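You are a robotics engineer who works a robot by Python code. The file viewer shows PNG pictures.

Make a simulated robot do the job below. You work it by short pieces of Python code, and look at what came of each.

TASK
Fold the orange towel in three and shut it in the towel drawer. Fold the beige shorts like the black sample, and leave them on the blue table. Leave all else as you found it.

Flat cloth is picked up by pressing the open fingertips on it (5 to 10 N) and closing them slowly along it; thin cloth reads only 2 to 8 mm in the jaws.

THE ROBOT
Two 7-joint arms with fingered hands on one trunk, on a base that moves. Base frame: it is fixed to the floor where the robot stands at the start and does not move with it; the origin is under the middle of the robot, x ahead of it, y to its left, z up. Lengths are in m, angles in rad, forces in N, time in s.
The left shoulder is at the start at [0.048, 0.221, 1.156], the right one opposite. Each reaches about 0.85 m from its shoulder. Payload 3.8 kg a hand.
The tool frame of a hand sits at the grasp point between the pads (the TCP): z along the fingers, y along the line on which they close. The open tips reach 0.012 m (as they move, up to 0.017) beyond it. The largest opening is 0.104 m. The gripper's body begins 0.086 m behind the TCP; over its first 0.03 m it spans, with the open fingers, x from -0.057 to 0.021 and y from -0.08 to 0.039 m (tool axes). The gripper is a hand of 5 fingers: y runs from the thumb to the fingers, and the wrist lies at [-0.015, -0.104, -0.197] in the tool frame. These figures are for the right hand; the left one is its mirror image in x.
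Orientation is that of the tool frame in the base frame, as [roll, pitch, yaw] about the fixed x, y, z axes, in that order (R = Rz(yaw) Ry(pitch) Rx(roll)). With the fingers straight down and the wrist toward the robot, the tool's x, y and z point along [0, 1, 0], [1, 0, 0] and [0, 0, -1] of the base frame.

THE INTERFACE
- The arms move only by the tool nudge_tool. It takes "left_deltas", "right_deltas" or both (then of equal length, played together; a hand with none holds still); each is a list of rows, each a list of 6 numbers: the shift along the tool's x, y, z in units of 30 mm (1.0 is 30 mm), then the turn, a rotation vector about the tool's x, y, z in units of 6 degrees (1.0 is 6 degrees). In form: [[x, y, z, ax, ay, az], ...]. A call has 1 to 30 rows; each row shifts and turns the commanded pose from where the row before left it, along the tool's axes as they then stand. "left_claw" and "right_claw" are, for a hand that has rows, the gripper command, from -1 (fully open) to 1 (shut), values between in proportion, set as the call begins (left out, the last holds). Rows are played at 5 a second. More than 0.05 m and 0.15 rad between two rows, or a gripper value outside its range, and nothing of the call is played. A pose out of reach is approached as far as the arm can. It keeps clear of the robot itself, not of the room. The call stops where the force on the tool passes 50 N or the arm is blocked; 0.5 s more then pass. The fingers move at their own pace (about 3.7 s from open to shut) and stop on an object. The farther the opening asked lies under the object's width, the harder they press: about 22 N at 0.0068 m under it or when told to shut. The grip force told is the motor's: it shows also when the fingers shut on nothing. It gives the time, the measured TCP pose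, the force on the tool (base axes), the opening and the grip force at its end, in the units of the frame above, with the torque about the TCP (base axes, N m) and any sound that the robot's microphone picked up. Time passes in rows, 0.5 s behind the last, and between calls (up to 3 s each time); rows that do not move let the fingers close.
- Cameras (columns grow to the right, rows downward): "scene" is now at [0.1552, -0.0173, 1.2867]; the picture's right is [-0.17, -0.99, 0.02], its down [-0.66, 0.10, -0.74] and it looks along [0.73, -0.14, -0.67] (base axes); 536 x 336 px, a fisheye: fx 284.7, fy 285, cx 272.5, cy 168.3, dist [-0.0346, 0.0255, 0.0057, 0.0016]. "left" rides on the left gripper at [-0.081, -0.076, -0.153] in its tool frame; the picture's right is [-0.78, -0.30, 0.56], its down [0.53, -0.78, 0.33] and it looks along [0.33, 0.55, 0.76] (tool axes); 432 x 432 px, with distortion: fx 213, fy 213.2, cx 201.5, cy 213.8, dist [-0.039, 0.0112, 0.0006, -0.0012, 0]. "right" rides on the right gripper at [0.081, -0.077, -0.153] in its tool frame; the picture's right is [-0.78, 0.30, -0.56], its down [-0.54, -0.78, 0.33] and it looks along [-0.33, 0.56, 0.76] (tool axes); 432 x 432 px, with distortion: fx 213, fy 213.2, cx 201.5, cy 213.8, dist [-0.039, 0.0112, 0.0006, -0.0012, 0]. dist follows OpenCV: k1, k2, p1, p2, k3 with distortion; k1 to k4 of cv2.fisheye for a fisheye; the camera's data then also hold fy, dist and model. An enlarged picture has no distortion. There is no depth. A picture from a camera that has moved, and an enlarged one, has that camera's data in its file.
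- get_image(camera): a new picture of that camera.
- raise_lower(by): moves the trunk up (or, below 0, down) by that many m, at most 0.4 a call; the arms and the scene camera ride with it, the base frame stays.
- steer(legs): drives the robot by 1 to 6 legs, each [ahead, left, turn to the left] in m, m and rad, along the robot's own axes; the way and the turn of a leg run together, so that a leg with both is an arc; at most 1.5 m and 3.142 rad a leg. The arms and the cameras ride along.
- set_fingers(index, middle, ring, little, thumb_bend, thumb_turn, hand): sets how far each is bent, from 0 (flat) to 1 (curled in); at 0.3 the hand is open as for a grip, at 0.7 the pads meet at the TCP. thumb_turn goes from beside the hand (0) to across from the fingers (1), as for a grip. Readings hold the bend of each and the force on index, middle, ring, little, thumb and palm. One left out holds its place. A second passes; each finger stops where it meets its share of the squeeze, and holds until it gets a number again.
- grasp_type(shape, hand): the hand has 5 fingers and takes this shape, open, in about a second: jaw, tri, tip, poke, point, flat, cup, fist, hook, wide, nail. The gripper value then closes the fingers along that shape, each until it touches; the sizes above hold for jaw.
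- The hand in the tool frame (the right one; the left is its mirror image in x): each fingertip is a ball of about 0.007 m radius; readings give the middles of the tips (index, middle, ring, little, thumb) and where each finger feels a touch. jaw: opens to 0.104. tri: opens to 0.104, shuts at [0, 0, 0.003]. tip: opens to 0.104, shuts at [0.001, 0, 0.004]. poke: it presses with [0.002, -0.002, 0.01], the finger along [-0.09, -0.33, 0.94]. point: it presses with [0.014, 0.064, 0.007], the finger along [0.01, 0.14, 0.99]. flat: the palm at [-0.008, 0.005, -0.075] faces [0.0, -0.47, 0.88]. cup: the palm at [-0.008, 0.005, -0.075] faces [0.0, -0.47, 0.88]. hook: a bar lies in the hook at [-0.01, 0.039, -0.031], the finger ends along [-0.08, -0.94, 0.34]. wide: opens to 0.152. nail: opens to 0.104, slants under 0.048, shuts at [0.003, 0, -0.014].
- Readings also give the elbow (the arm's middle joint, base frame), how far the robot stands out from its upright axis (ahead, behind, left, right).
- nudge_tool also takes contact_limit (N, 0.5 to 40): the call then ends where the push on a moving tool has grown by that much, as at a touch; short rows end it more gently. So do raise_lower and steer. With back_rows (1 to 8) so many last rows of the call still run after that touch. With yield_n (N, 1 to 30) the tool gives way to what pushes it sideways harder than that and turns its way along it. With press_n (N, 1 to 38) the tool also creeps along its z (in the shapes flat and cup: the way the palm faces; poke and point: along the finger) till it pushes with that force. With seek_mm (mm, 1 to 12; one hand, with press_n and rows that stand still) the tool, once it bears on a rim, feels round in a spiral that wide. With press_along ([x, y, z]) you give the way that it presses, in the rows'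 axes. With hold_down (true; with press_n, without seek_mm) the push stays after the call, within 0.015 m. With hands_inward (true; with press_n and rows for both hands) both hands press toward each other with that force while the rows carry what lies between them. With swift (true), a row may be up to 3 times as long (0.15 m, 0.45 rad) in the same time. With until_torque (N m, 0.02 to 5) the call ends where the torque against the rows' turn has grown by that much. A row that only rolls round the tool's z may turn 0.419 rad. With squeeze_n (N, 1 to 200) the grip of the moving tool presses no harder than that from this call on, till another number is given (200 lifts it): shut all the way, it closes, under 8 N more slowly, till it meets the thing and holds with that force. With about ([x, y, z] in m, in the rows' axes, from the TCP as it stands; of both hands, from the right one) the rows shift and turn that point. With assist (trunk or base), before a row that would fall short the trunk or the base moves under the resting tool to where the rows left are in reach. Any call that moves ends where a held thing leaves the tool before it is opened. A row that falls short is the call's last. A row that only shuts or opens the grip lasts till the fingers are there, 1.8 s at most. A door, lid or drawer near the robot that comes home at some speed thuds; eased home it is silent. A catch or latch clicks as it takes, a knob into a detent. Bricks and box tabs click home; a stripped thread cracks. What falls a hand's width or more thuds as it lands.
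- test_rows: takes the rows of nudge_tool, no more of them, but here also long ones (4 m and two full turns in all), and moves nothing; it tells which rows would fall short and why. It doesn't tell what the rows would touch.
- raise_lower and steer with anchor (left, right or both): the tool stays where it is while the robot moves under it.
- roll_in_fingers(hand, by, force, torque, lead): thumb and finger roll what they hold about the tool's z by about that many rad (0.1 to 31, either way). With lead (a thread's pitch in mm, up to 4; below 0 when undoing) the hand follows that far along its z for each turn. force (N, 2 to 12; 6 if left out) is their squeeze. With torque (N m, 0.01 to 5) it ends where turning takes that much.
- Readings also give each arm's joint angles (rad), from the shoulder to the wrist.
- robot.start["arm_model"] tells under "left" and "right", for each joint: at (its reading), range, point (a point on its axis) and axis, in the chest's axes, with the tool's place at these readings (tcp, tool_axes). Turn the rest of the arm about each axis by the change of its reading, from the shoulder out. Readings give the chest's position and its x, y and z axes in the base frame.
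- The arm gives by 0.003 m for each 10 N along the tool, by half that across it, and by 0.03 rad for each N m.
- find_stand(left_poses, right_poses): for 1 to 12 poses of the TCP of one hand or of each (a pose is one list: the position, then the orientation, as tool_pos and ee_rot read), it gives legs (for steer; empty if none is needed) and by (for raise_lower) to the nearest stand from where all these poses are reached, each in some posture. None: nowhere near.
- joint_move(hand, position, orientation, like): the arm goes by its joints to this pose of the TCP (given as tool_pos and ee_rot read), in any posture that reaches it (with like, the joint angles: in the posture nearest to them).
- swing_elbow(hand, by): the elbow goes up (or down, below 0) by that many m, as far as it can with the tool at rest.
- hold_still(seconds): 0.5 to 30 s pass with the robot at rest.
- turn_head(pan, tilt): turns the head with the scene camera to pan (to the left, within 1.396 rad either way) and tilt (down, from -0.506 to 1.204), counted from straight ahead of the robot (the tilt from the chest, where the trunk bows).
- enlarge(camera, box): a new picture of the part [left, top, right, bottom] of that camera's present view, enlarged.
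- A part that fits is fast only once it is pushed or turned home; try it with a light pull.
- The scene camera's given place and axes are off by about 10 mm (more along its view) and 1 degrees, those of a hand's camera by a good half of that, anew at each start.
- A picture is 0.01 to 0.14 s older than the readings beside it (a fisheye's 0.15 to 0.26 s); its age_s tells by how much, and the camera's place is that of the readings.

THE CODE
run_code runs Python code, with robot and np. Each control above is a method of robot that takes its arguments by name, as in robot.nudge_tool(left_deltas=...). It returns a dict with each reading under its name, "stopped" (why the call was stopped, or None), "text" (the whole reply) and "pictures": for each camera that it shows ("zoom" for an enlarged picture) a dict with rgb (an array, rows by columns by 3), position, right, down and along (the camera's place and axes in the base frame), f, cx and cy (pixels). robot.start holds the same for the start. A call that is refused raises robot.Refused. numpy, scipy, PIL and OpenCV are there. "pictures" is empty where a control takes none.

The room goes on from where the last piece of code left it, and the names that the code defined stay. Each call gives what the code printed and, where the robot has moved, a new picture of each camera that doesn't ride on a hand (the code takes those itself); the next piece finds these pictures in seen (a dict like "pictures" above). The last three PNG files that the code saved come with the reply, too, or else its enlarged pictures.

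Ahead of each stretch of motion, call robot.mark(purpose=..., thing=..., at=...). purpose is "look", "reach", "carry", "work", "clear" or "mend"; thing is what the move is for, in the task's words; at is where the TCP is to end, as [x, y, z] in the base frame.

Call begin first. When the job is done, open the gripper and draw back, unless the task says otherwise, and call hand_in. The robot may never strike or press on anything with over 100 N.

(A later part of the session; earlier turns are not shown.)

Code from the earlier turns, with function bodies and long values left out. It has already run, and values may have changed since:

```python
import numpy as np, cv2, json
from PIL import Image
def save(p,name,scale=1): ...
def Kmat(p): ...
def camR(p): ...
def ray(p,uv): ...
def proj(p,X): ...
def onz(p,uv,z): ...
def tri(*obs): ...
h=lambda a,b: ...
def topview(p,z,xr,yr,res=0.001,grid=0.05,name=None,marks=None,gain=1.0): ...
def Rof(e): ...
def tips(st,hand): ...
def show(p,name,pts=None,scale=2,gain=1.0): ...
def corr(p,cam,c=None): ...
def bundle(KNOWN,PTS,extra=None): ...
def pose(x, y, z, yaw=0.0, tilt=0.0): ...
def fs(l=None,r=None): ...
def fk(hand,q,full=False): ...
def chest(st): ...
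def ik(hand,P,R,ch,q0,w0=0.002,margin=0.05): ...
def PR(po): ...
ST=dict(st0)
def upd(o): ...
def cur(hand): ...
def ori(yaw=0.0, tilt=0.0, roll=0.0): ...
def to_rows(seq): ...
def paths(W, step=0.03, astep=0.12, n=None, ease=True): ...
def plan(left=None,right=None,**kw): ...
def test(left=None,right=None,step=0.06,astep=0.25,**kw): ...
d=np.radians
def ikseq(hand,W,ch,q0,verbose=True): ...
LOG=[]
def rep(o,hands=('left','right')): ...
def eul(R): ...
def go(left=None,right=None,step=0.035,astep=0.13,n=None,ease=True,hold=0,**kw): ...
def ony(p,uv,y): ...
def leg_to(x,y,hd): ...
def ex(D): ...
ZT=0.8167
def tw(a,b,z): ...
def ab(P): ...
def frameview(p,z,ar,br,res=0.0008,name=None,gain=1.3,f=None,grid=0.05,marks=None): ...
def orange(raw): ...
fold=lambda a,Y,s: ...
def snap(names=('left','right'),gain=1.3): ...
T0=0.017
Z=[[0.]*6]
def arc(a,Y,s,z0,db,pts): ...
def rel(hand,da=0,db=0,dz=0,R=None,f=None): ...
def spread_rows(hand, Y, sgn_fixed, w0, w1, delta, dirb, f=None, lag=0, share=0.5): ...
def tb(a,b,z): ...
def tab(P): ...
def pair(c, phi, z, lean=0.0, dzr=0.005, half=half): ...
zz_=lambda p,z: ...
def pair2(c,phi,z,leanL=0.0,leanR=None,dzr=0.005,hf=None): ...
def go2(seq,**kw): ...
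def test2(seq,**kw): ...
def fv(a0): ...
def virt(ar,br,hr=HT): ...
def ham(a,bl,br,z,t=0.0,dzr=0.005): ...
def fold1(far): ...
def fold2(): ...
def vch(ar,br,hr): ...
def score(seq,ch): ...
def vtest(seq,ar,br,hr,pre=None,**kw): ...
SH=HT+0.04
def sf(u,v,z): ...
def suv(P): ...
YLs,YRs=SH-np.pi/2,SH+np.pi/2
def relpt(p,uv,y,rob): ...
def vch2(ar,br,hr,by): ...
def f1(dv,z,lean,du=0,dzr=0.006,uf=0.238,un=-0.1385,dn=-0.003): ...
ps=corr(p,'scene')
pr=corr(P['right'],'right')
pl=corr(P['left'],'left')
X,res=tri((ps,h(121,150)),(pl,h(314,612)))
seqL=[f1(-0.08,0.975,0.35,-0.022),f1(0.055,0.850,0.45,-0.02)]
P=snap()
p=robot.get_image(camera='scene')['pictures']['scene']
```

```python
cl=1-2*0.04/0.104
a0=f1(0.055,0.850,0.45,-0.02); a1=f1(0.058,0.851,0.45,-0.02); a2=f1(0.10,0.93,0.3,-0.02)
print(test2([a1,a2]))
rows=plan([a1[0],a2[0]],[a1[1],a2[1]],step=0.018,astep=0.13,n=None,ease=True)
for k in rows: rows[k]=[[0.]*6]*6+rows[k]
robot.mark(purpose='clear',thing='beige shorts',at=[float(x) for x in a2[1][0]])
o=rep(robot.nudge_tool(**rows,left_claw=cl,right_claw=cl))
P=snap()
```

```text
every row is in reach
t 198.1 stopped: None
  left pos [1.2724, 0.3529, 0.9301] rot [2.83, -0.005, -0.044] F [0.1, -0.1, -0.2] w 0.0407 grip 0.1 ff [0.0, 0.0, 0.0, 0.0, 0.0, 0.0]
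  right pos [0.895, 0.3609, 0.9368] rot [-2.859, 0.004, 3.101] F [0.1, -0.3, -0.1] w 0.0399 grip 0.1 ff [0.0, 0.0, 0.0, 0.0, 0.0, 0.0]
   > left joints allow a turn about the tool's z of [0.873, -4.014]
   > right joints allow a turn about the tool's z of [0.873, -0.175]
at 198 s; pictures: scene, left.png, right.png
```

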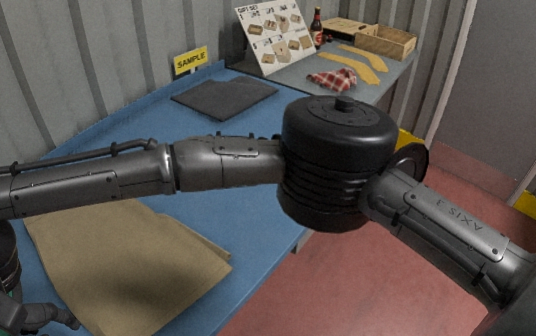

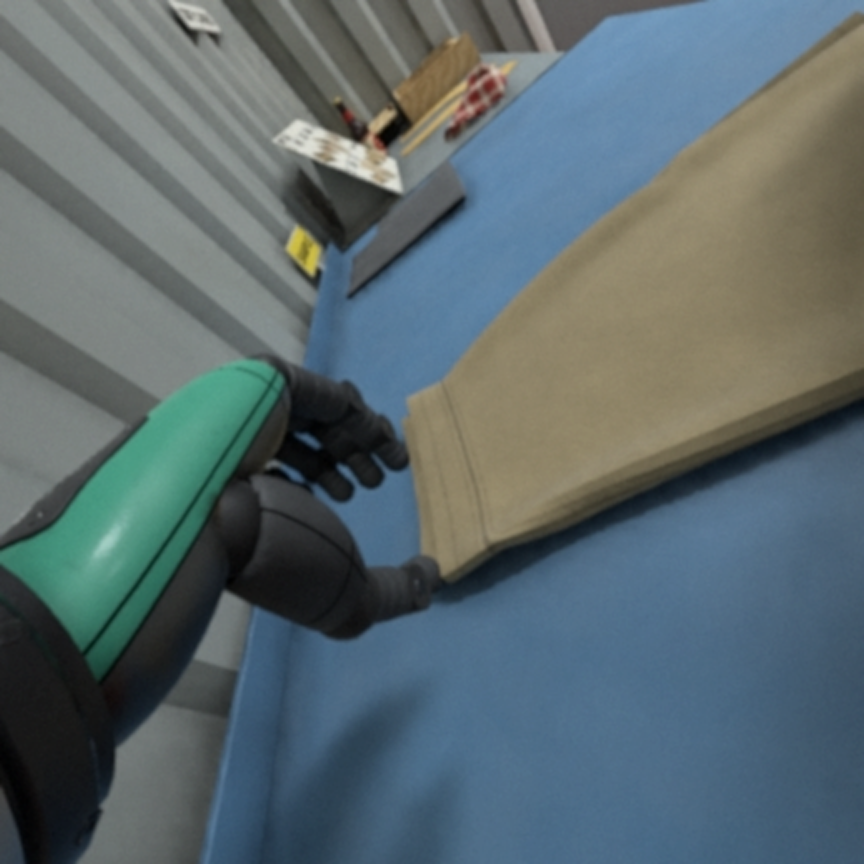

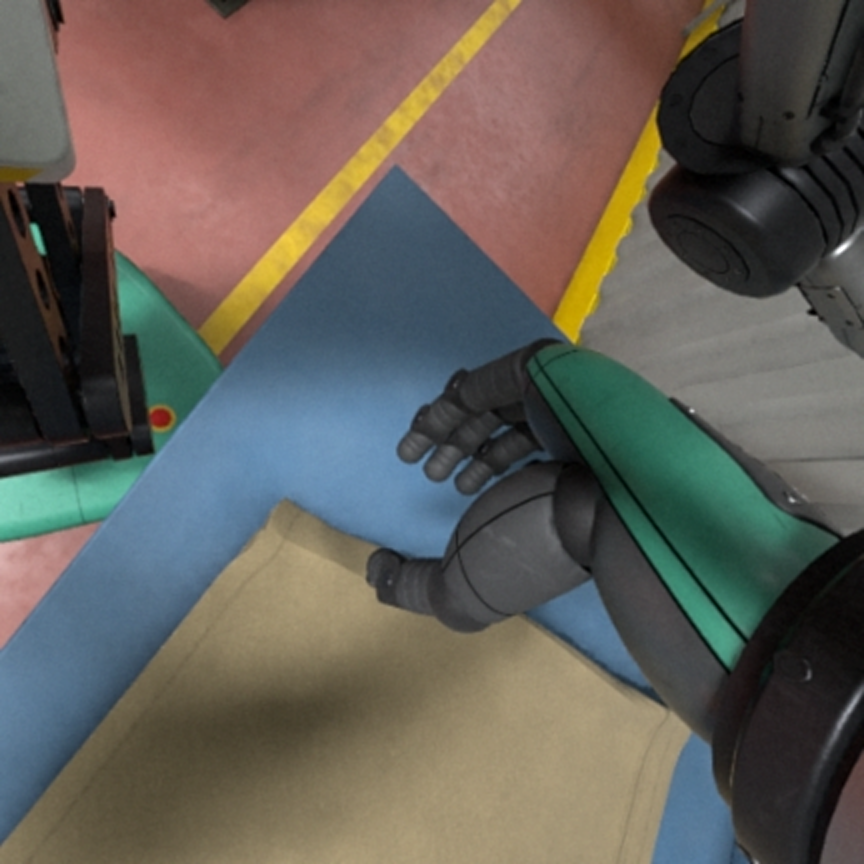

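```python
pl=corr(P['left'],'left'); pr=corr(P['right'],'right'); ps=corr(seen['scene'],'scene')
frameview(pr,ZT+0.008,(-0.28,0.34),(-0.28,0.14),res=0.0007,name='fr.png',f=sf,gain=1.3)
frameview(pl,ZT+0.008,(-0.28,0.34),(-0.28,0.14),res=0.0007,name='fl.png',f=sf,gain=1.3)
_=frameview(ps,ZT+0.008,(-0.28,0.34),(-0.28,0.14),res=0.0007,name='fs.png',f=sf,gain=1.5)
```

```text
at 198 s; pictures: fr.png, fl.png, fs.png
```

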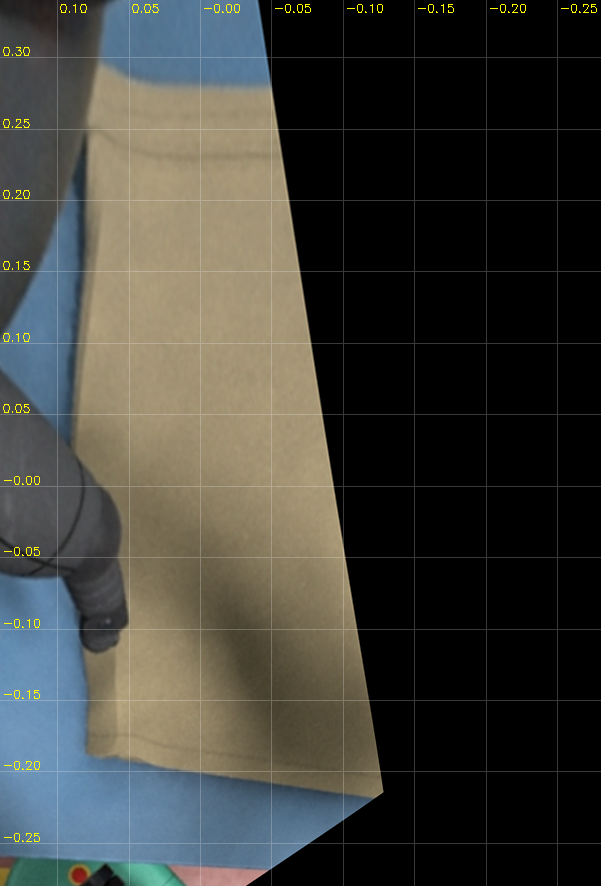

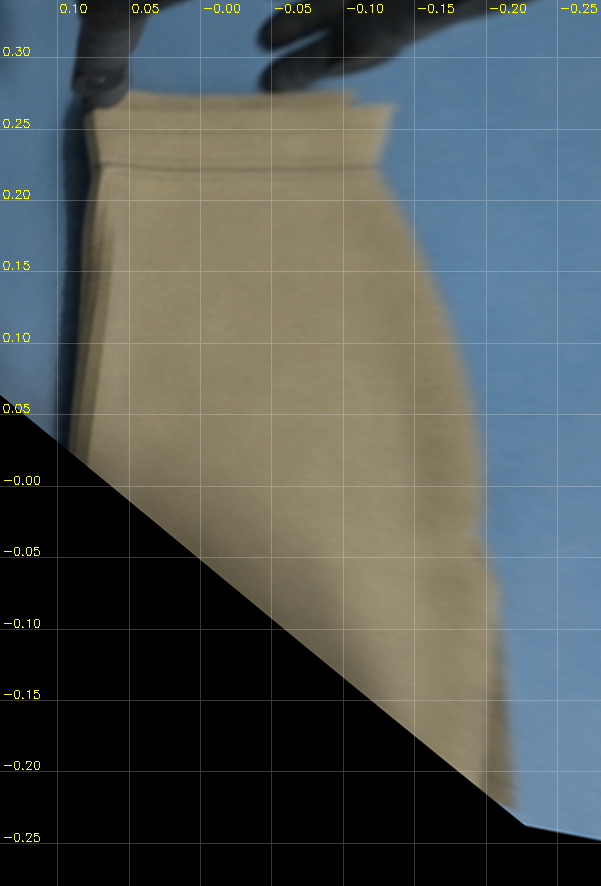

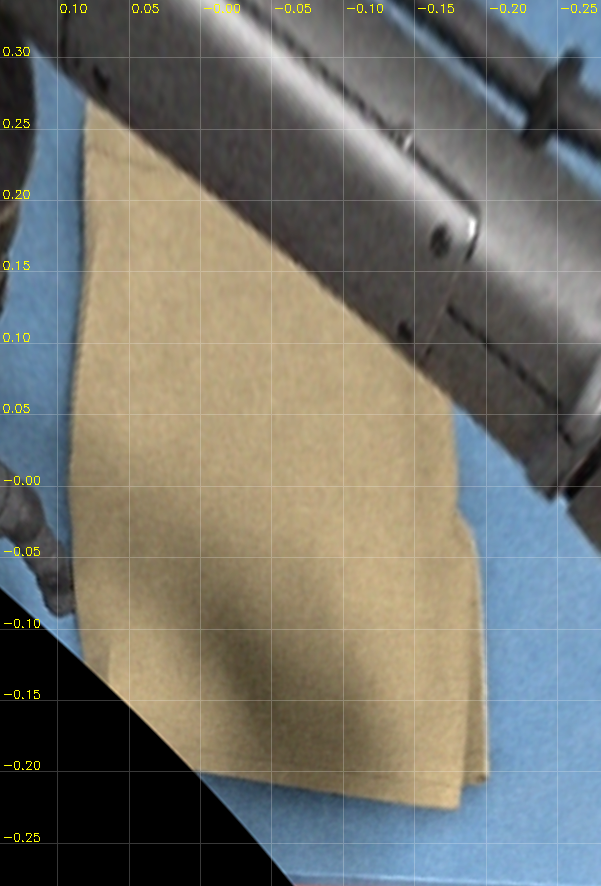

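```python
z=robot.enlarge(camera='scene',box=[160,60,290,135])['pictures']['zoom']
print({k:(v if k!='rgb' else np.array(v).shape) for k,v in z.items()})
im=np.array(z['rgb']).astype(float)
Image.fromarray(np.clip(im*1.9,0,255).astype(np.uint8)).save('z.png')
try:
    zc=corr(z,'scene')
    frameview(zc,ZT+0.006,(0.30,0.72),(-0.36,0.12),res=0.0006,name='fs.png',f=tb,gain=2.2)
except Exception as e: print(e)
_=frameview(ps,ZT+0.006,(0.30,0.72),(-0.36,0.12),res=0.0006,name='fs2.png',f=tb,gain=2.2)
```

```text
{'position': array([0.6509, 0.2485, 1.2873]), 'right': array([-0.8614, -0.5074,  0.0223]), 'down': array([-0.3538,  0.568 , -0.7431]), 'along': array([ 0.3644, -0.648 , -0.6688]), 'f': 1051.9, 'cx': 467.4, 'cy': 554.6, 'age_s': 0.216, 'rgb': (536, 536, 3)}
at 198 s; pictures: z.png, fs.png, fs2.png
```

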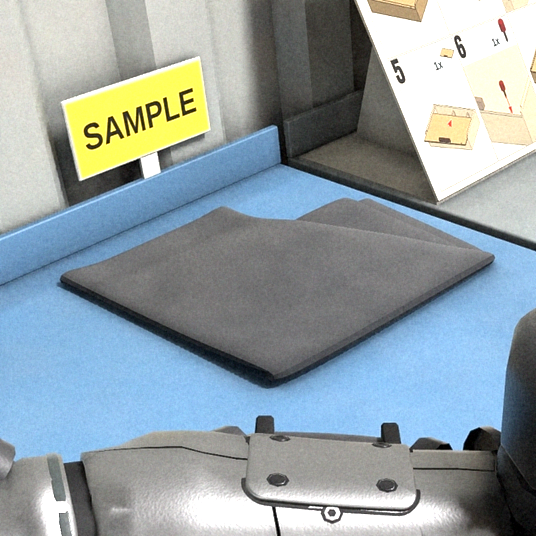

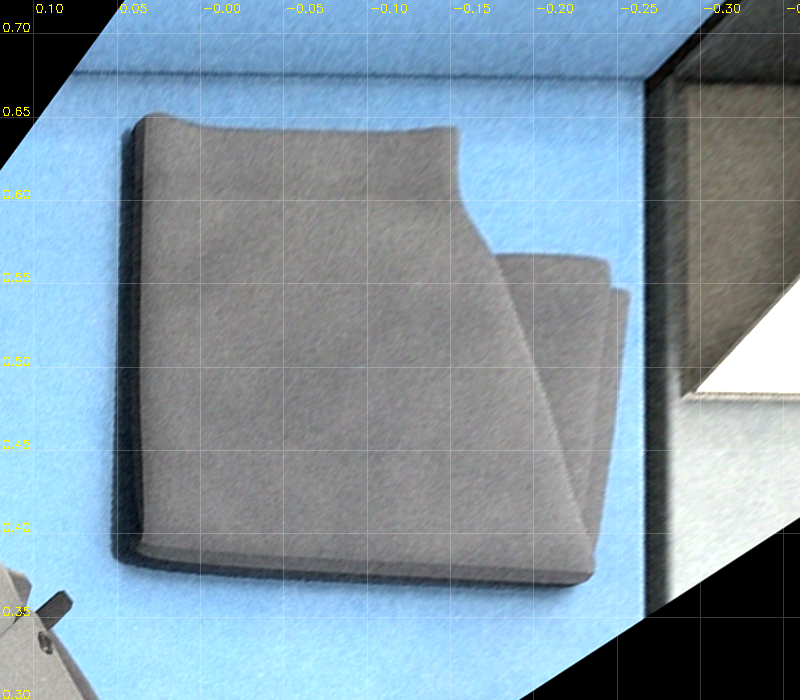

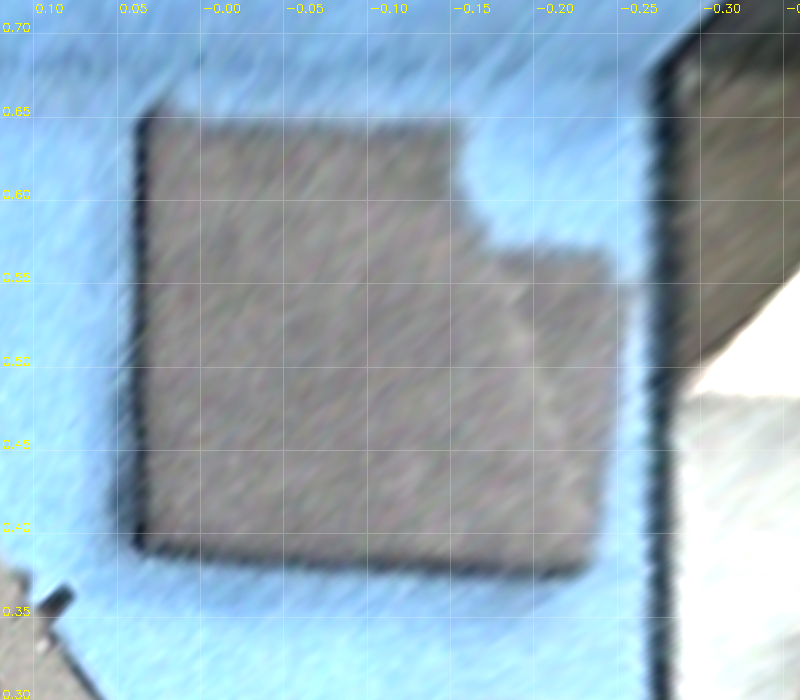

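```python
x0,y0,h0=ST['robot x, y, heading']; print(x0,y0,h0)
def rf(x,y,z):
    x0,y0,h0=ST['robot x, y, heading']
    return np.array([x0+x*np.cos(h0)-y*np.sin(h0),y0+x*np.sin(h0)+y*np.cos(h0),z])
def torf(Pp):
    x0,y0,h0=ST['robot x, y, heading']; dx,dy=Pp[0]-x0,Pp[1]-y0
    return np.array([dx*np.cos(h0)+dy*np.sin(h0),-dx*np.sin(h0)+dy*np.cos(h0),Pp[2]])
print(torf(ST['left_tool_pos']),torf(ST['right_tool_pos']),YLs-h0,YRs-h0)
print(ST['left_joints'] if 'left_joints' in ST else [k for k in ST])
mid=((rf(0.48,0.36,0.98),ori(h0-0.45,T0+0.15)),(rf(0.38,0.03,0.99),ori(h0+1.2,T0-0.1)))
end=((rf(0.48,0.17,0.99),ori(h0-0.1,T0)),(rf(0.48,-0.17,0.99),ori(h0+0.1,T0)))
print(test2([mid,end]))
```

```text
0.5636 0.3773 -0.873
[0.4741 0.5274 0.9301] [0.2255 0.2434 0.9368] -0.7422963267948965 2.3992963267948966
['stopped', 'text', 't', 'left_tool_pos', 'left_ee_rot', 'left_force', 'left_wrist_torque', 'left_width', 'left_gripper_force', 'left_shape', 'left_bend', 'left_finger forces', 'left_fingertips', 'left_joint angles', 'left_elbow', 'right_tool_pos', 'right_ee_rot', 'right_force', 'right_wrist_torque', 'right_width', 'right_gripper_force', 'right_shape', 'right_bend', 'right_finger forces', 'right_fingertips', 'right_joint angles', 'right_elbow', 'trunk travel left (down, up)', 'robot x, y, heading', 'stands out', 'chest position', 'chest axes', 'head pan, tilt', 'pictures', 'arm_model', "left joints allow a turn about the tool's z of", "right joints allow a turn about the tool's z of", 'left_mean force', 'right_mean force', 'right_touch', 'stopped in row 9 (right hand)', 'heard']
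every row is in reach
at 198 s; pictures: scene
```

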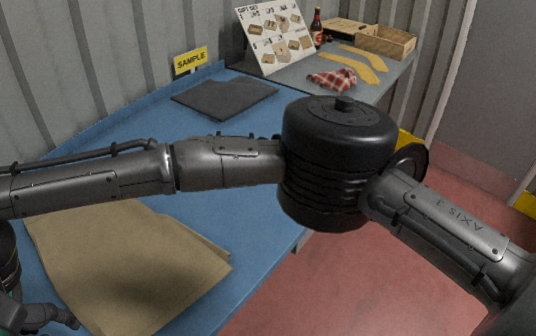

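```python
UC=0.005
pL=sf(UC,0.055,0.85); pR=sf(UC,-0.15,0.85)
robot.mark(purpose='reach',thing='beige shorts',at=[float(x) for x in pR])
cl=1-2*0.055/0.104
o=go2([mid,end],step=0.04,astep=0.14,left_claw=cl,right_claw=cl)
tgt=sf(UC-0.585,-0.047,0); print(tab(tgt))
lg=leg_to(tgt[0],tgt[1],SH); print(lg)
o=rep(robot.steer(legs=[lg]))
print(ST['robot x, y, heading'])
o=rep(robot.turn_head(pan=0.0,tilt=0.72),hands=())
P=snap()
```

```text
t 202.2 stopped: None
  left pos [1.0024, 0.1179, 0.9916] rot [3.122, 0.002, 0.598] F [0.1, 0.0, 0.0] w 0.0533 grip 0.1 ff [0.0, 0.0, 0.1, 0.1, 0.0, 0.0]
  right pos [0.7404, -0.0986, 0.989] rot [3.129, -0.005, 0.794] F [0.3, 0.0, -0.2] w 0.0542 grip 0.1 ff [0.0, 0.0, 0.0, 0.0, 0.0, 0.1]
   > left joints allow a turn about the tool's z of [3.665, -2.094]
   > right joints allow a turn about the tool's z of [2.094, -3.665]
[-0.3007  0.4843]
[-0.023543535049682842, -0.173831781678702, 0.8285]
t 205.1 stopped: None
  left pos [0.9562, 0.3879, 0.9918] rot [3.122, 0.001, 1.433] F [-0.1, 0.0, 0.1] w 0.0533 grip 0.0 ff [0.1, 0.0, 0.0, 0.0, 0.0, 0.1]
  right pos [0.9415, 0.0477, 0.9893] rot [3.129, -0.003, 1.632] F [0.1, 0.0, -0.2] w 0.0542 grip 0.0 ff [0.1, 0.0, 0.1, 0.0, 0.1, 0.0]
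[0.4708, 0.2371, -0.037]
t 206.2 stopped: None
at 206 s; pictures: scene, left.png, right.png
```

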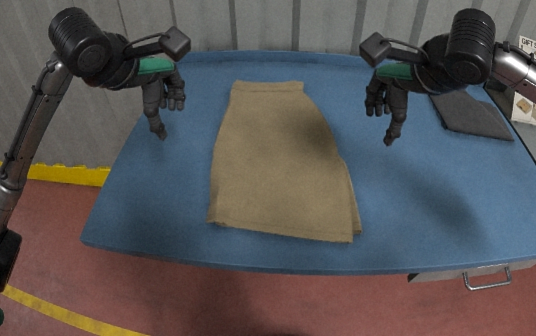

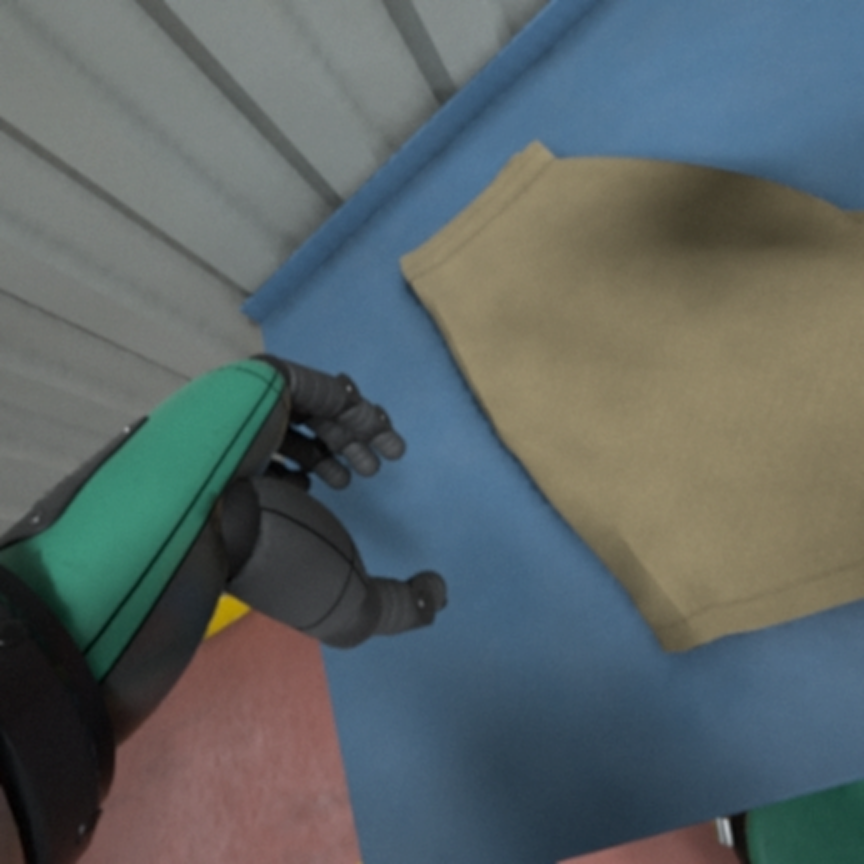

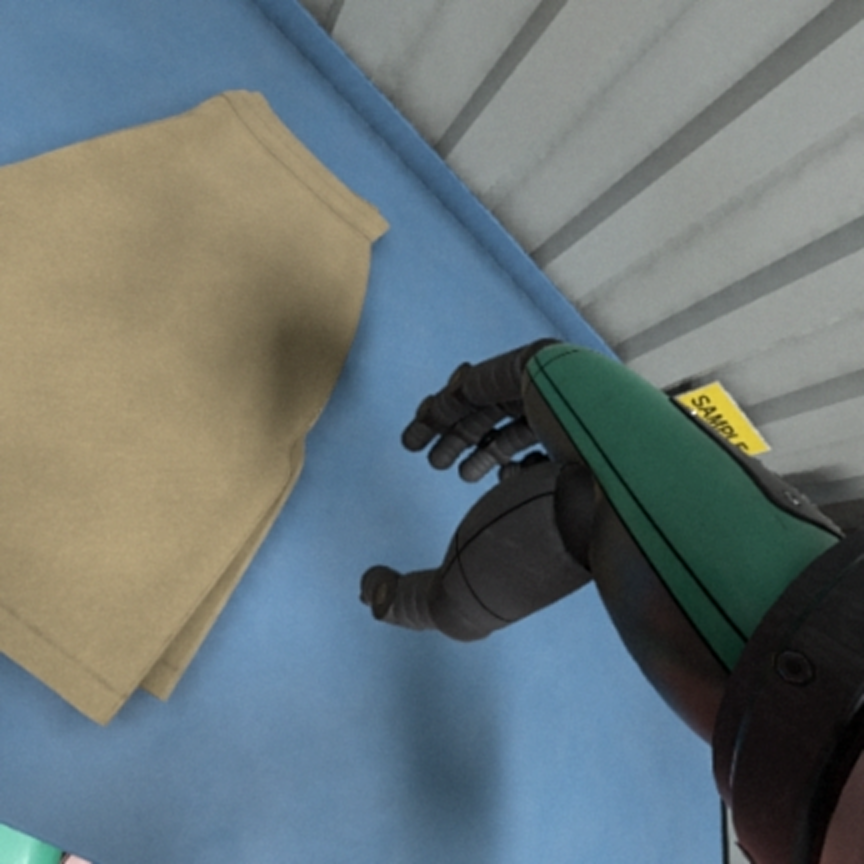

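```python
pl=corr(P['left'],'left'); pr=corr(P['right'],'right'); ps=corr(seen['scene'],'scene')
mk=[sf(UC,0.055,ZT+0.008),sf(UC,-0.15,ZT+0.008)]
frameview(pr,ZT+0.008,(-0.28,0.34),(-0.28,0.14),res=0.0007,name='fr.png',f=sf,gain=1.3,marks=mk)
frameview(pl,ZT+0.008,(-0.28,0.34),(-0.28,0.14),res=0.0007,name='fl.png',f=sf,gain=1.3,marks=mk)
_=frameview(ps,ZT+0.008,(-0.28,0.34),(-0.28,0.14),res=0.0007,name='fs.png',f=sf,gain=1.5,marks=mk)
def f2(u,z,t,vl=0.055,vr=-0.15,yw=0.1,dzr=0.006,dul=0,dur=0):
    return (sf(u+dul,vl,z),ori(SH-yw,T0+t)),(sf(u+dur,vr,z+dzr),ori(SH+yw,T0+t))
for yw in (0,0.1,0.2):
    print(yw,test2([f2(UC,0.86,0,yw=yw),f2(UC,0.835,0,yw=yw),f2(0.10,1.05,0.2,yw=yw),f2(-0.11,0.852,0.5,yw=yw)]))
```

```text
0 every row is in reach
0.1 every row is in reach
0.2 every row is in reach
at 206 s; pictures: scene, fr.png, fl.png, fs.png
```

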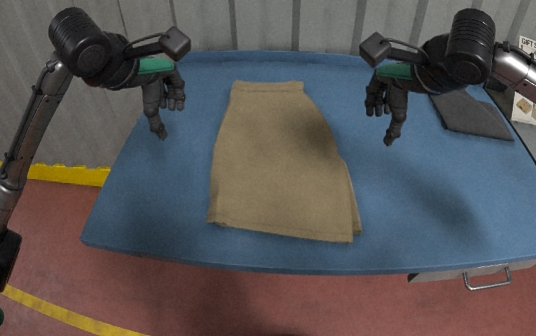

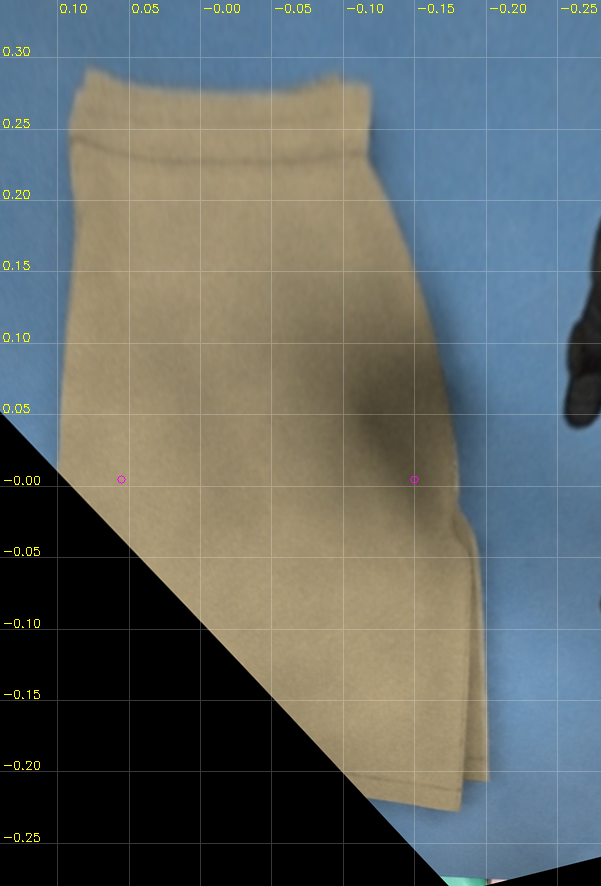

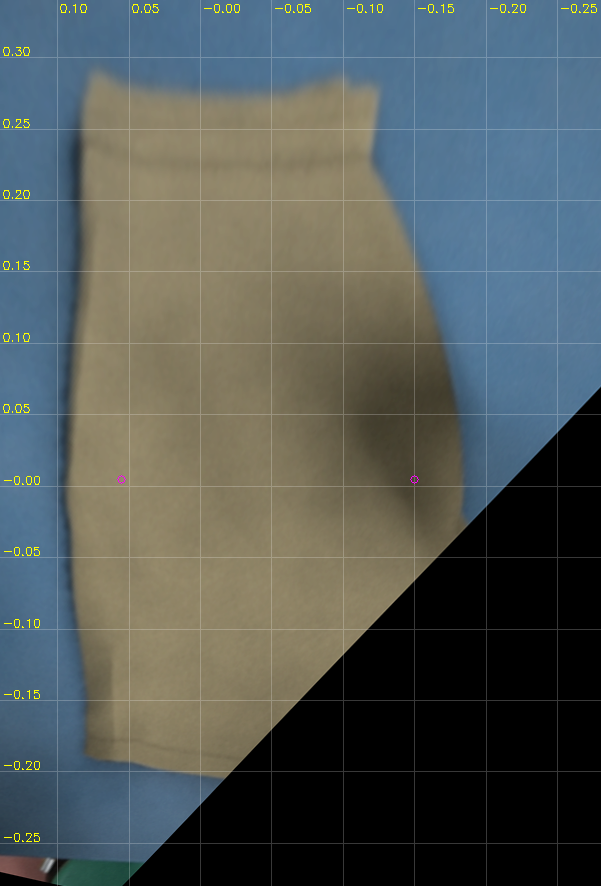

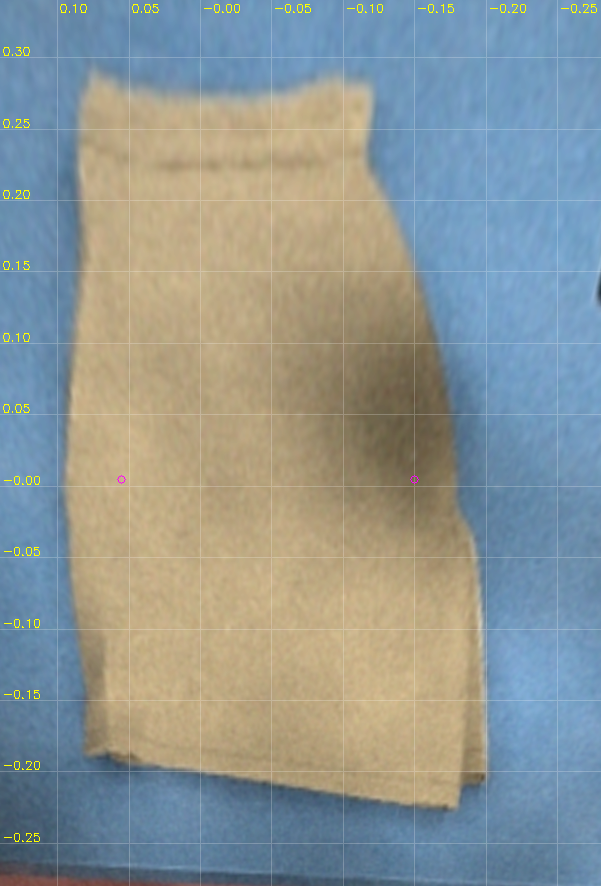

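```python
for zc_ in (1.13,1.145,1.16):
    A_=onz(ps,(191,41),zc_); B_=onz(ps,(359,45),zc_); print(zc_,suv(A_),suv(B_),np.linalg.norm(A_-B_))
print(suv(ST['left_tool_pos']),suv(ST['right_tool_pos']))
z1=robot.enlarge(camera='right',box=[60,150,200,290])['pictures']['zoom']; show(z1,'z1.png',gain=1.4)
z2=robot.enlarge(camera='scene',box=[290,120,390,250])['pictures']['zoom']; show(z2,'z2.png',gain=1.4)
z3=robot.enlarge(camera='scene',box=[190,180,260,250])['pictures']['zoom']; show(z3,'z3.png',gain=1.4)
```

```text
1.13 [-0.1191  0.061 ] [-0.1261 -0.1419] 0.20307142527184846
1.145 [-0.1549  0.0492] [-0.1611 -0.131 ] 0.18031954336590963
1.16 [-0.1907  0.0374] [-0.1961 -0.1201] 0.15756766145997111
[-0.0993  0.1266] [-0.0991 -0.214 ]
at 206 s; pictures: z1.png, z2.png, z3.png
```

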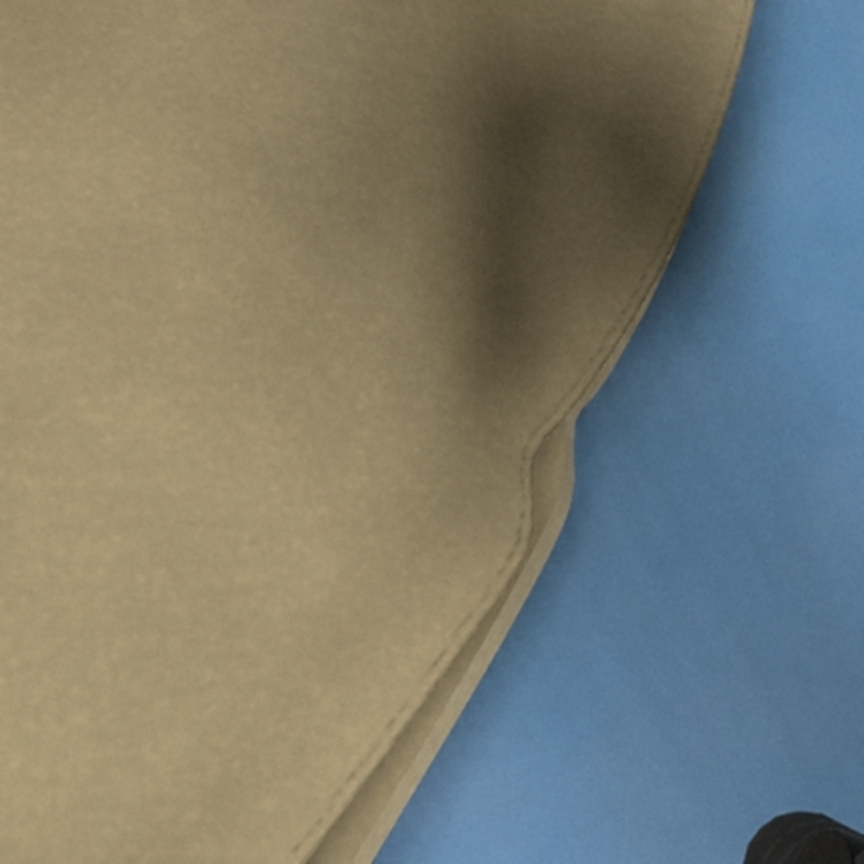

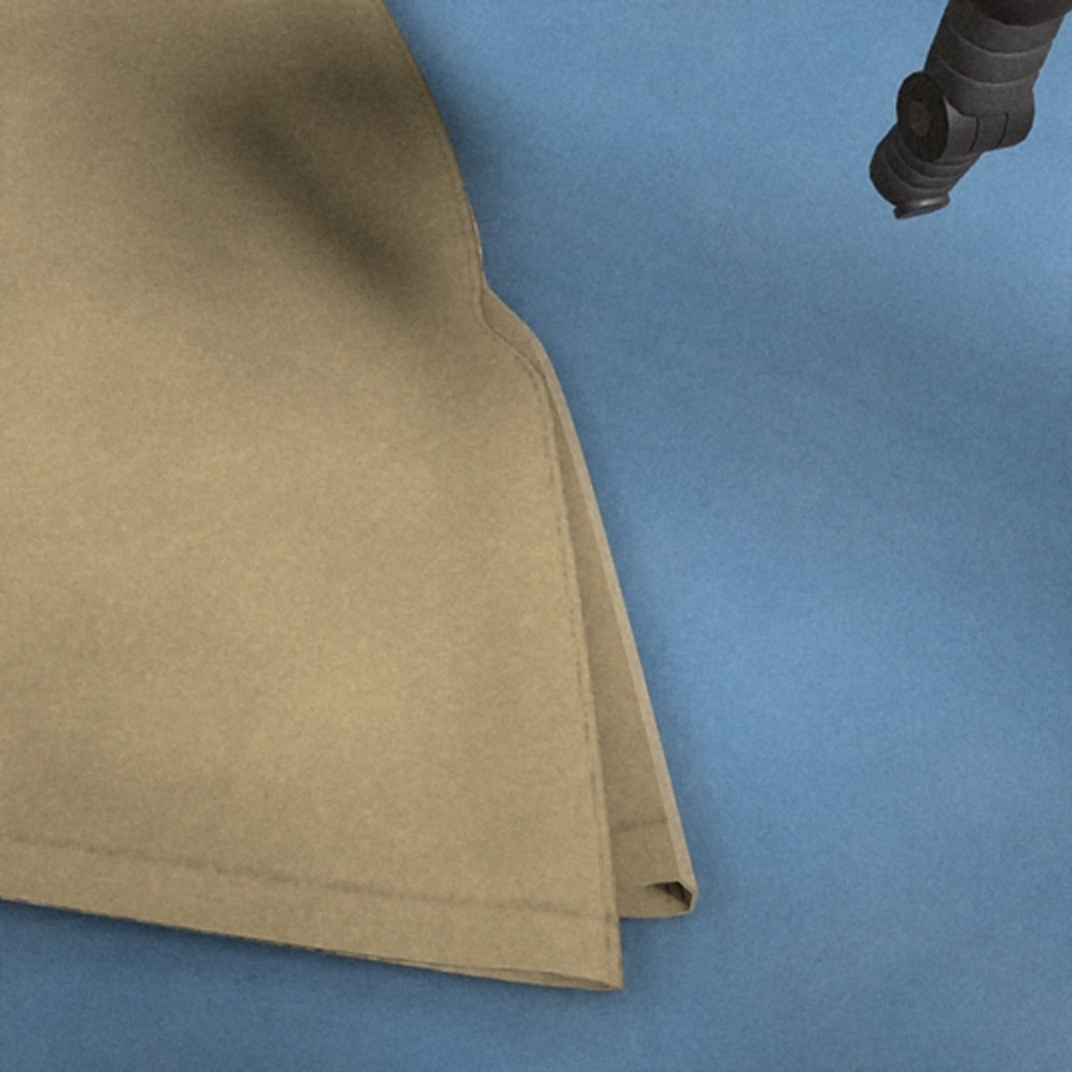

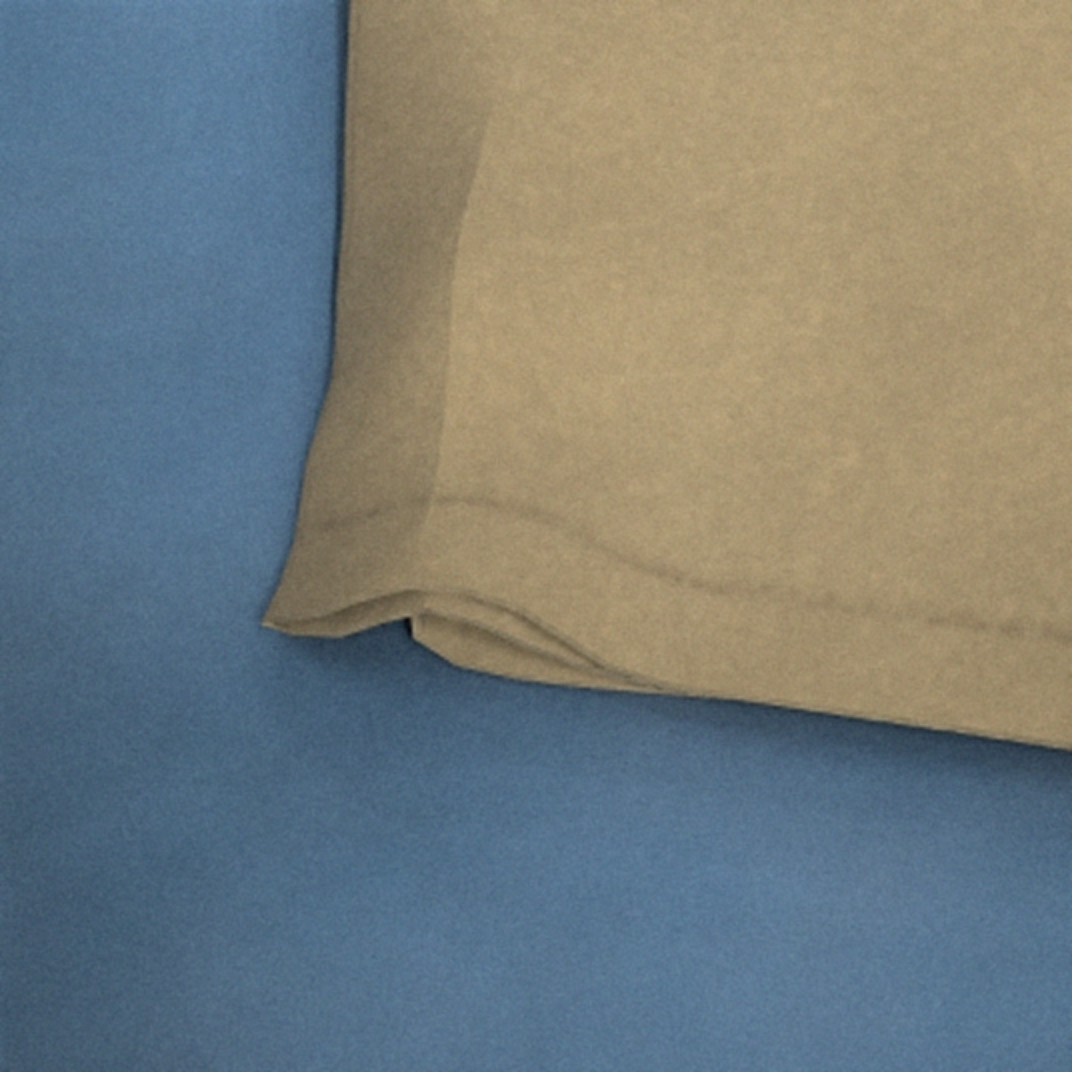

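```python
UC=0.001
def f2(u,z,t,vl=0.060,vr=-0.148,yw=0.13,dzr=0.005,dul=0,dur=0):
    return (sf(u+dul,vl,z),ori(SH-yw,T0+t)),(sf(u+dur,vr,z+dzr),ori(SH+yw,T0+t))
s1=f2(UC-0.01,0.89,0,vl=0.066,vr=-0.154); s2=f2(UC,0.846,0)
print(test2([s1,s2]))
robot.mark(purpose='reach',thing='beige shorts',at=[float(x) for x in f2(UC,0.835,0)[1][0]])
o=go2([s1,s2],step=0.03)
o=rep(robot.nudge_tool(left_deltas=Z*7,right_deltas=Z*7,press_n=8))
for hd in ('left','right'): print(hd,o[hd+'_wrist_torque'],o.get(hd+'_touch'),suv(o[hd+'_tool_pos']),'\n',tips(ST,hd))
P=snap()
```

```text
every row is in reach
t 208.3 stopped: None
  left pos [1.0535, 0.3167, 0.8462] rot [3.122, 0.0, 1.4] F [0.0, 0.1, 0.2] w 0.0533 grip 0.1 ff [0.0, 0.0, 0.0, 0.0, 0.0, 0.0]
  right pos [1.0443, 0.1095, 0.8508] rot [3.126, 0.0, 1.653] F [-0.2, -0.3, -0.1] w 0.0542 grip 0.1 ff [0.0, 0.0, 0.0, 0.0, 0.0, 0.1]
   > left joints allow a turn about the tool's z of [2.094, -1.92]
   > right joints allow a turn about the tool's z of [2.269, -2.094]
t 210.2 stopped: None
  left pos [1.0534, 0.3166, 0.8315] rot [3.121, -0.002, 1.4] F [0.6, 0.2, 8.8] w 0.0544 grip 0.1 ff [0.1, 0.0, 0.0, 0.1, 0.0, 0.1]
  right pos [1.0451, 0.1094, 0.838] rot [3.122, 0.0, 1.654] F [-0.6, -1.0, 8.4] w 0.0546 grip 0.1 ff [0.0, 0.1, 0.0, 0.1, 0.0, 0.0]
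   > left_mean force [0.29, -0.09, 3.16]
   > right_mean force [0.01, -0.32, 3.42]
   > left joints allow a turn about the tool's z of [2.094, -2.094]
   > right joints allow a turn about the tool's z of [2.269, -2.094]
left [0.04, 0.16, -0.05] None [0.0009 0.0596] 
 [[1.0861 0.3051 0.8287]
 [1.0888 0.322  0.8277]
 [1.0925 0.3385 0.8322]
 [1.0968 0.3512 0.8445]
 [1.0191 0.323  0.827 ]]
right [-0.01, 0.11, 0.05] None [ 0.0019 -0.1478] 
 [[1.0785 0.1185 0.8341]
 [1.0803 0.1012 0.8346]
 [1.082  0.086  0.8389]
 [1.0859 0.0707 0.8506]
 [1.0097 0.1052 0.8342]]
at 210 s; pictures: scene, left.png, right.png
```

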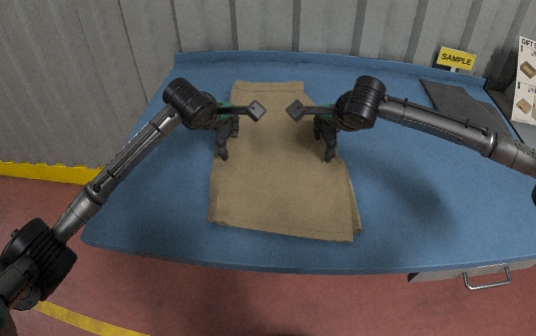

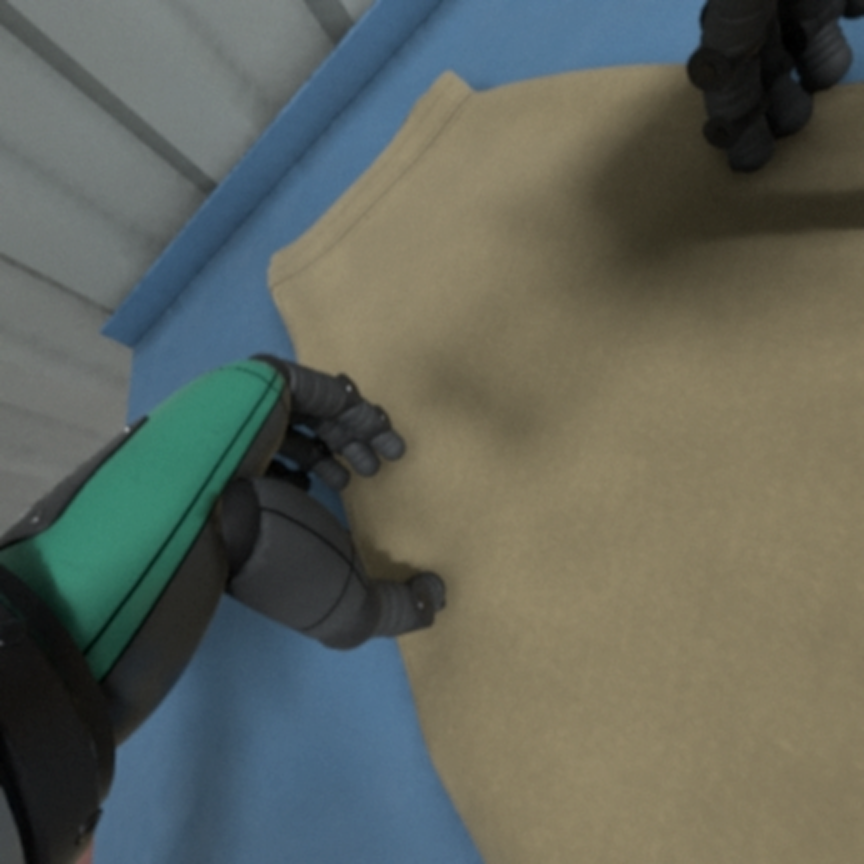

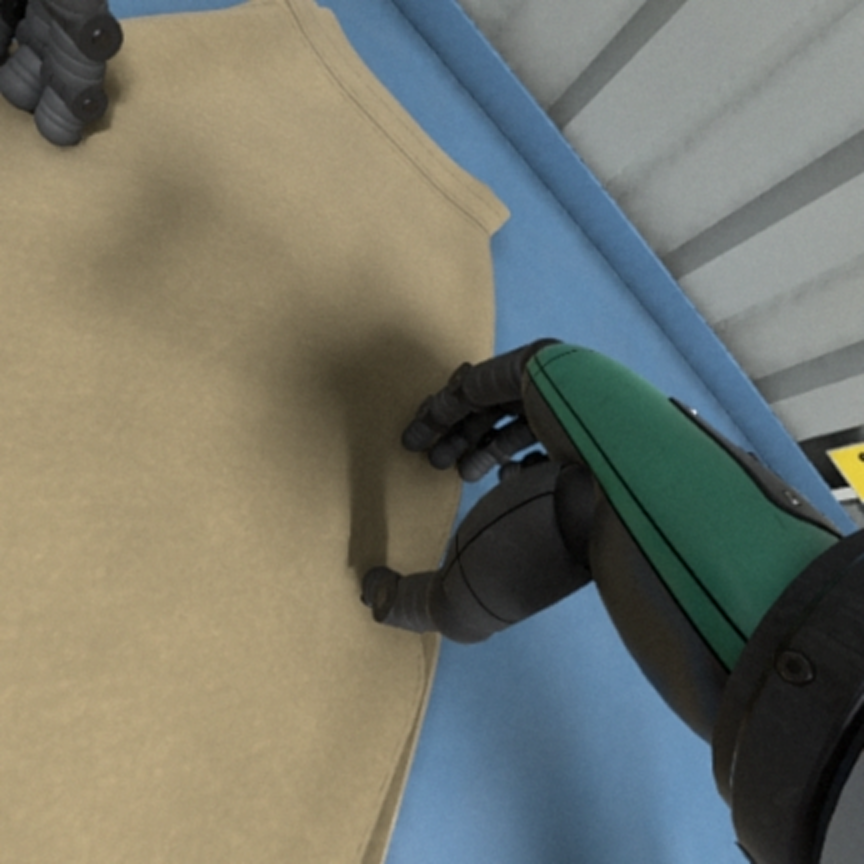

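```python
print([ (LOG[-2][k]) for k in ('left_wrist_torque','right_wrist_torque')])
robot.mark(purpose='work',thing='beige shorts',at=[float(x) for x in ST['right_tool_pos']])
o=rep(robot.nudge_tool(left_deltas=[[0,0,0,0.012/d(6),0,0]]+Z*10,right_deltas=[[0,0,0,0.007/d(6),0,0]]+Z*10,left_claw=1,right_claw=1,press_n=8))
for hd in ('left','right'): print(hd,o[hd+'_wrist_torque'],o.get(hd+'_touch'),suv(o[hd+'_tool_pos']))
P=snap()
```

```text
[[-0.01, 0.01, -0.02], [0.06, -0.04, 0.02]]
t 212.9 stopped: None
  left pos [1.0542, 0.316, 0.8324] rot [3.128, 0.002, 1.398] F [2.3, -2.3, 8.7] w 0.0044 grip 11.2 ff [0.1, 0.1, 0.0, 0.1, 0.0, 0.0]
  right pos [1.0457, 0.1109, 0.8389] rot [3.126, -0.003, 1.656] F [0.6, 1.7, 7.7] w 0.0042 grip 19.7 ff [0.0, 0.0, 0.0, 0.0, 0.0, 0.0]
   > left_mean force [0.33, -0.93, 8.13]
   > right_mean force [0.31, 0.74, 8.07]
   > left joints allow a turn about the tool's z of [1.92, -2.094]
   > right joints allow a turn about the tool's z of [2.094, -2.094]
left [0.03, 0.0, -0.03] None [0.0018 0.059 ]
right [0.0, 0.12, 0.01] None [ 0.0024 -0.1463]
at 214 s; pictures: scene, left.png, right.png
```

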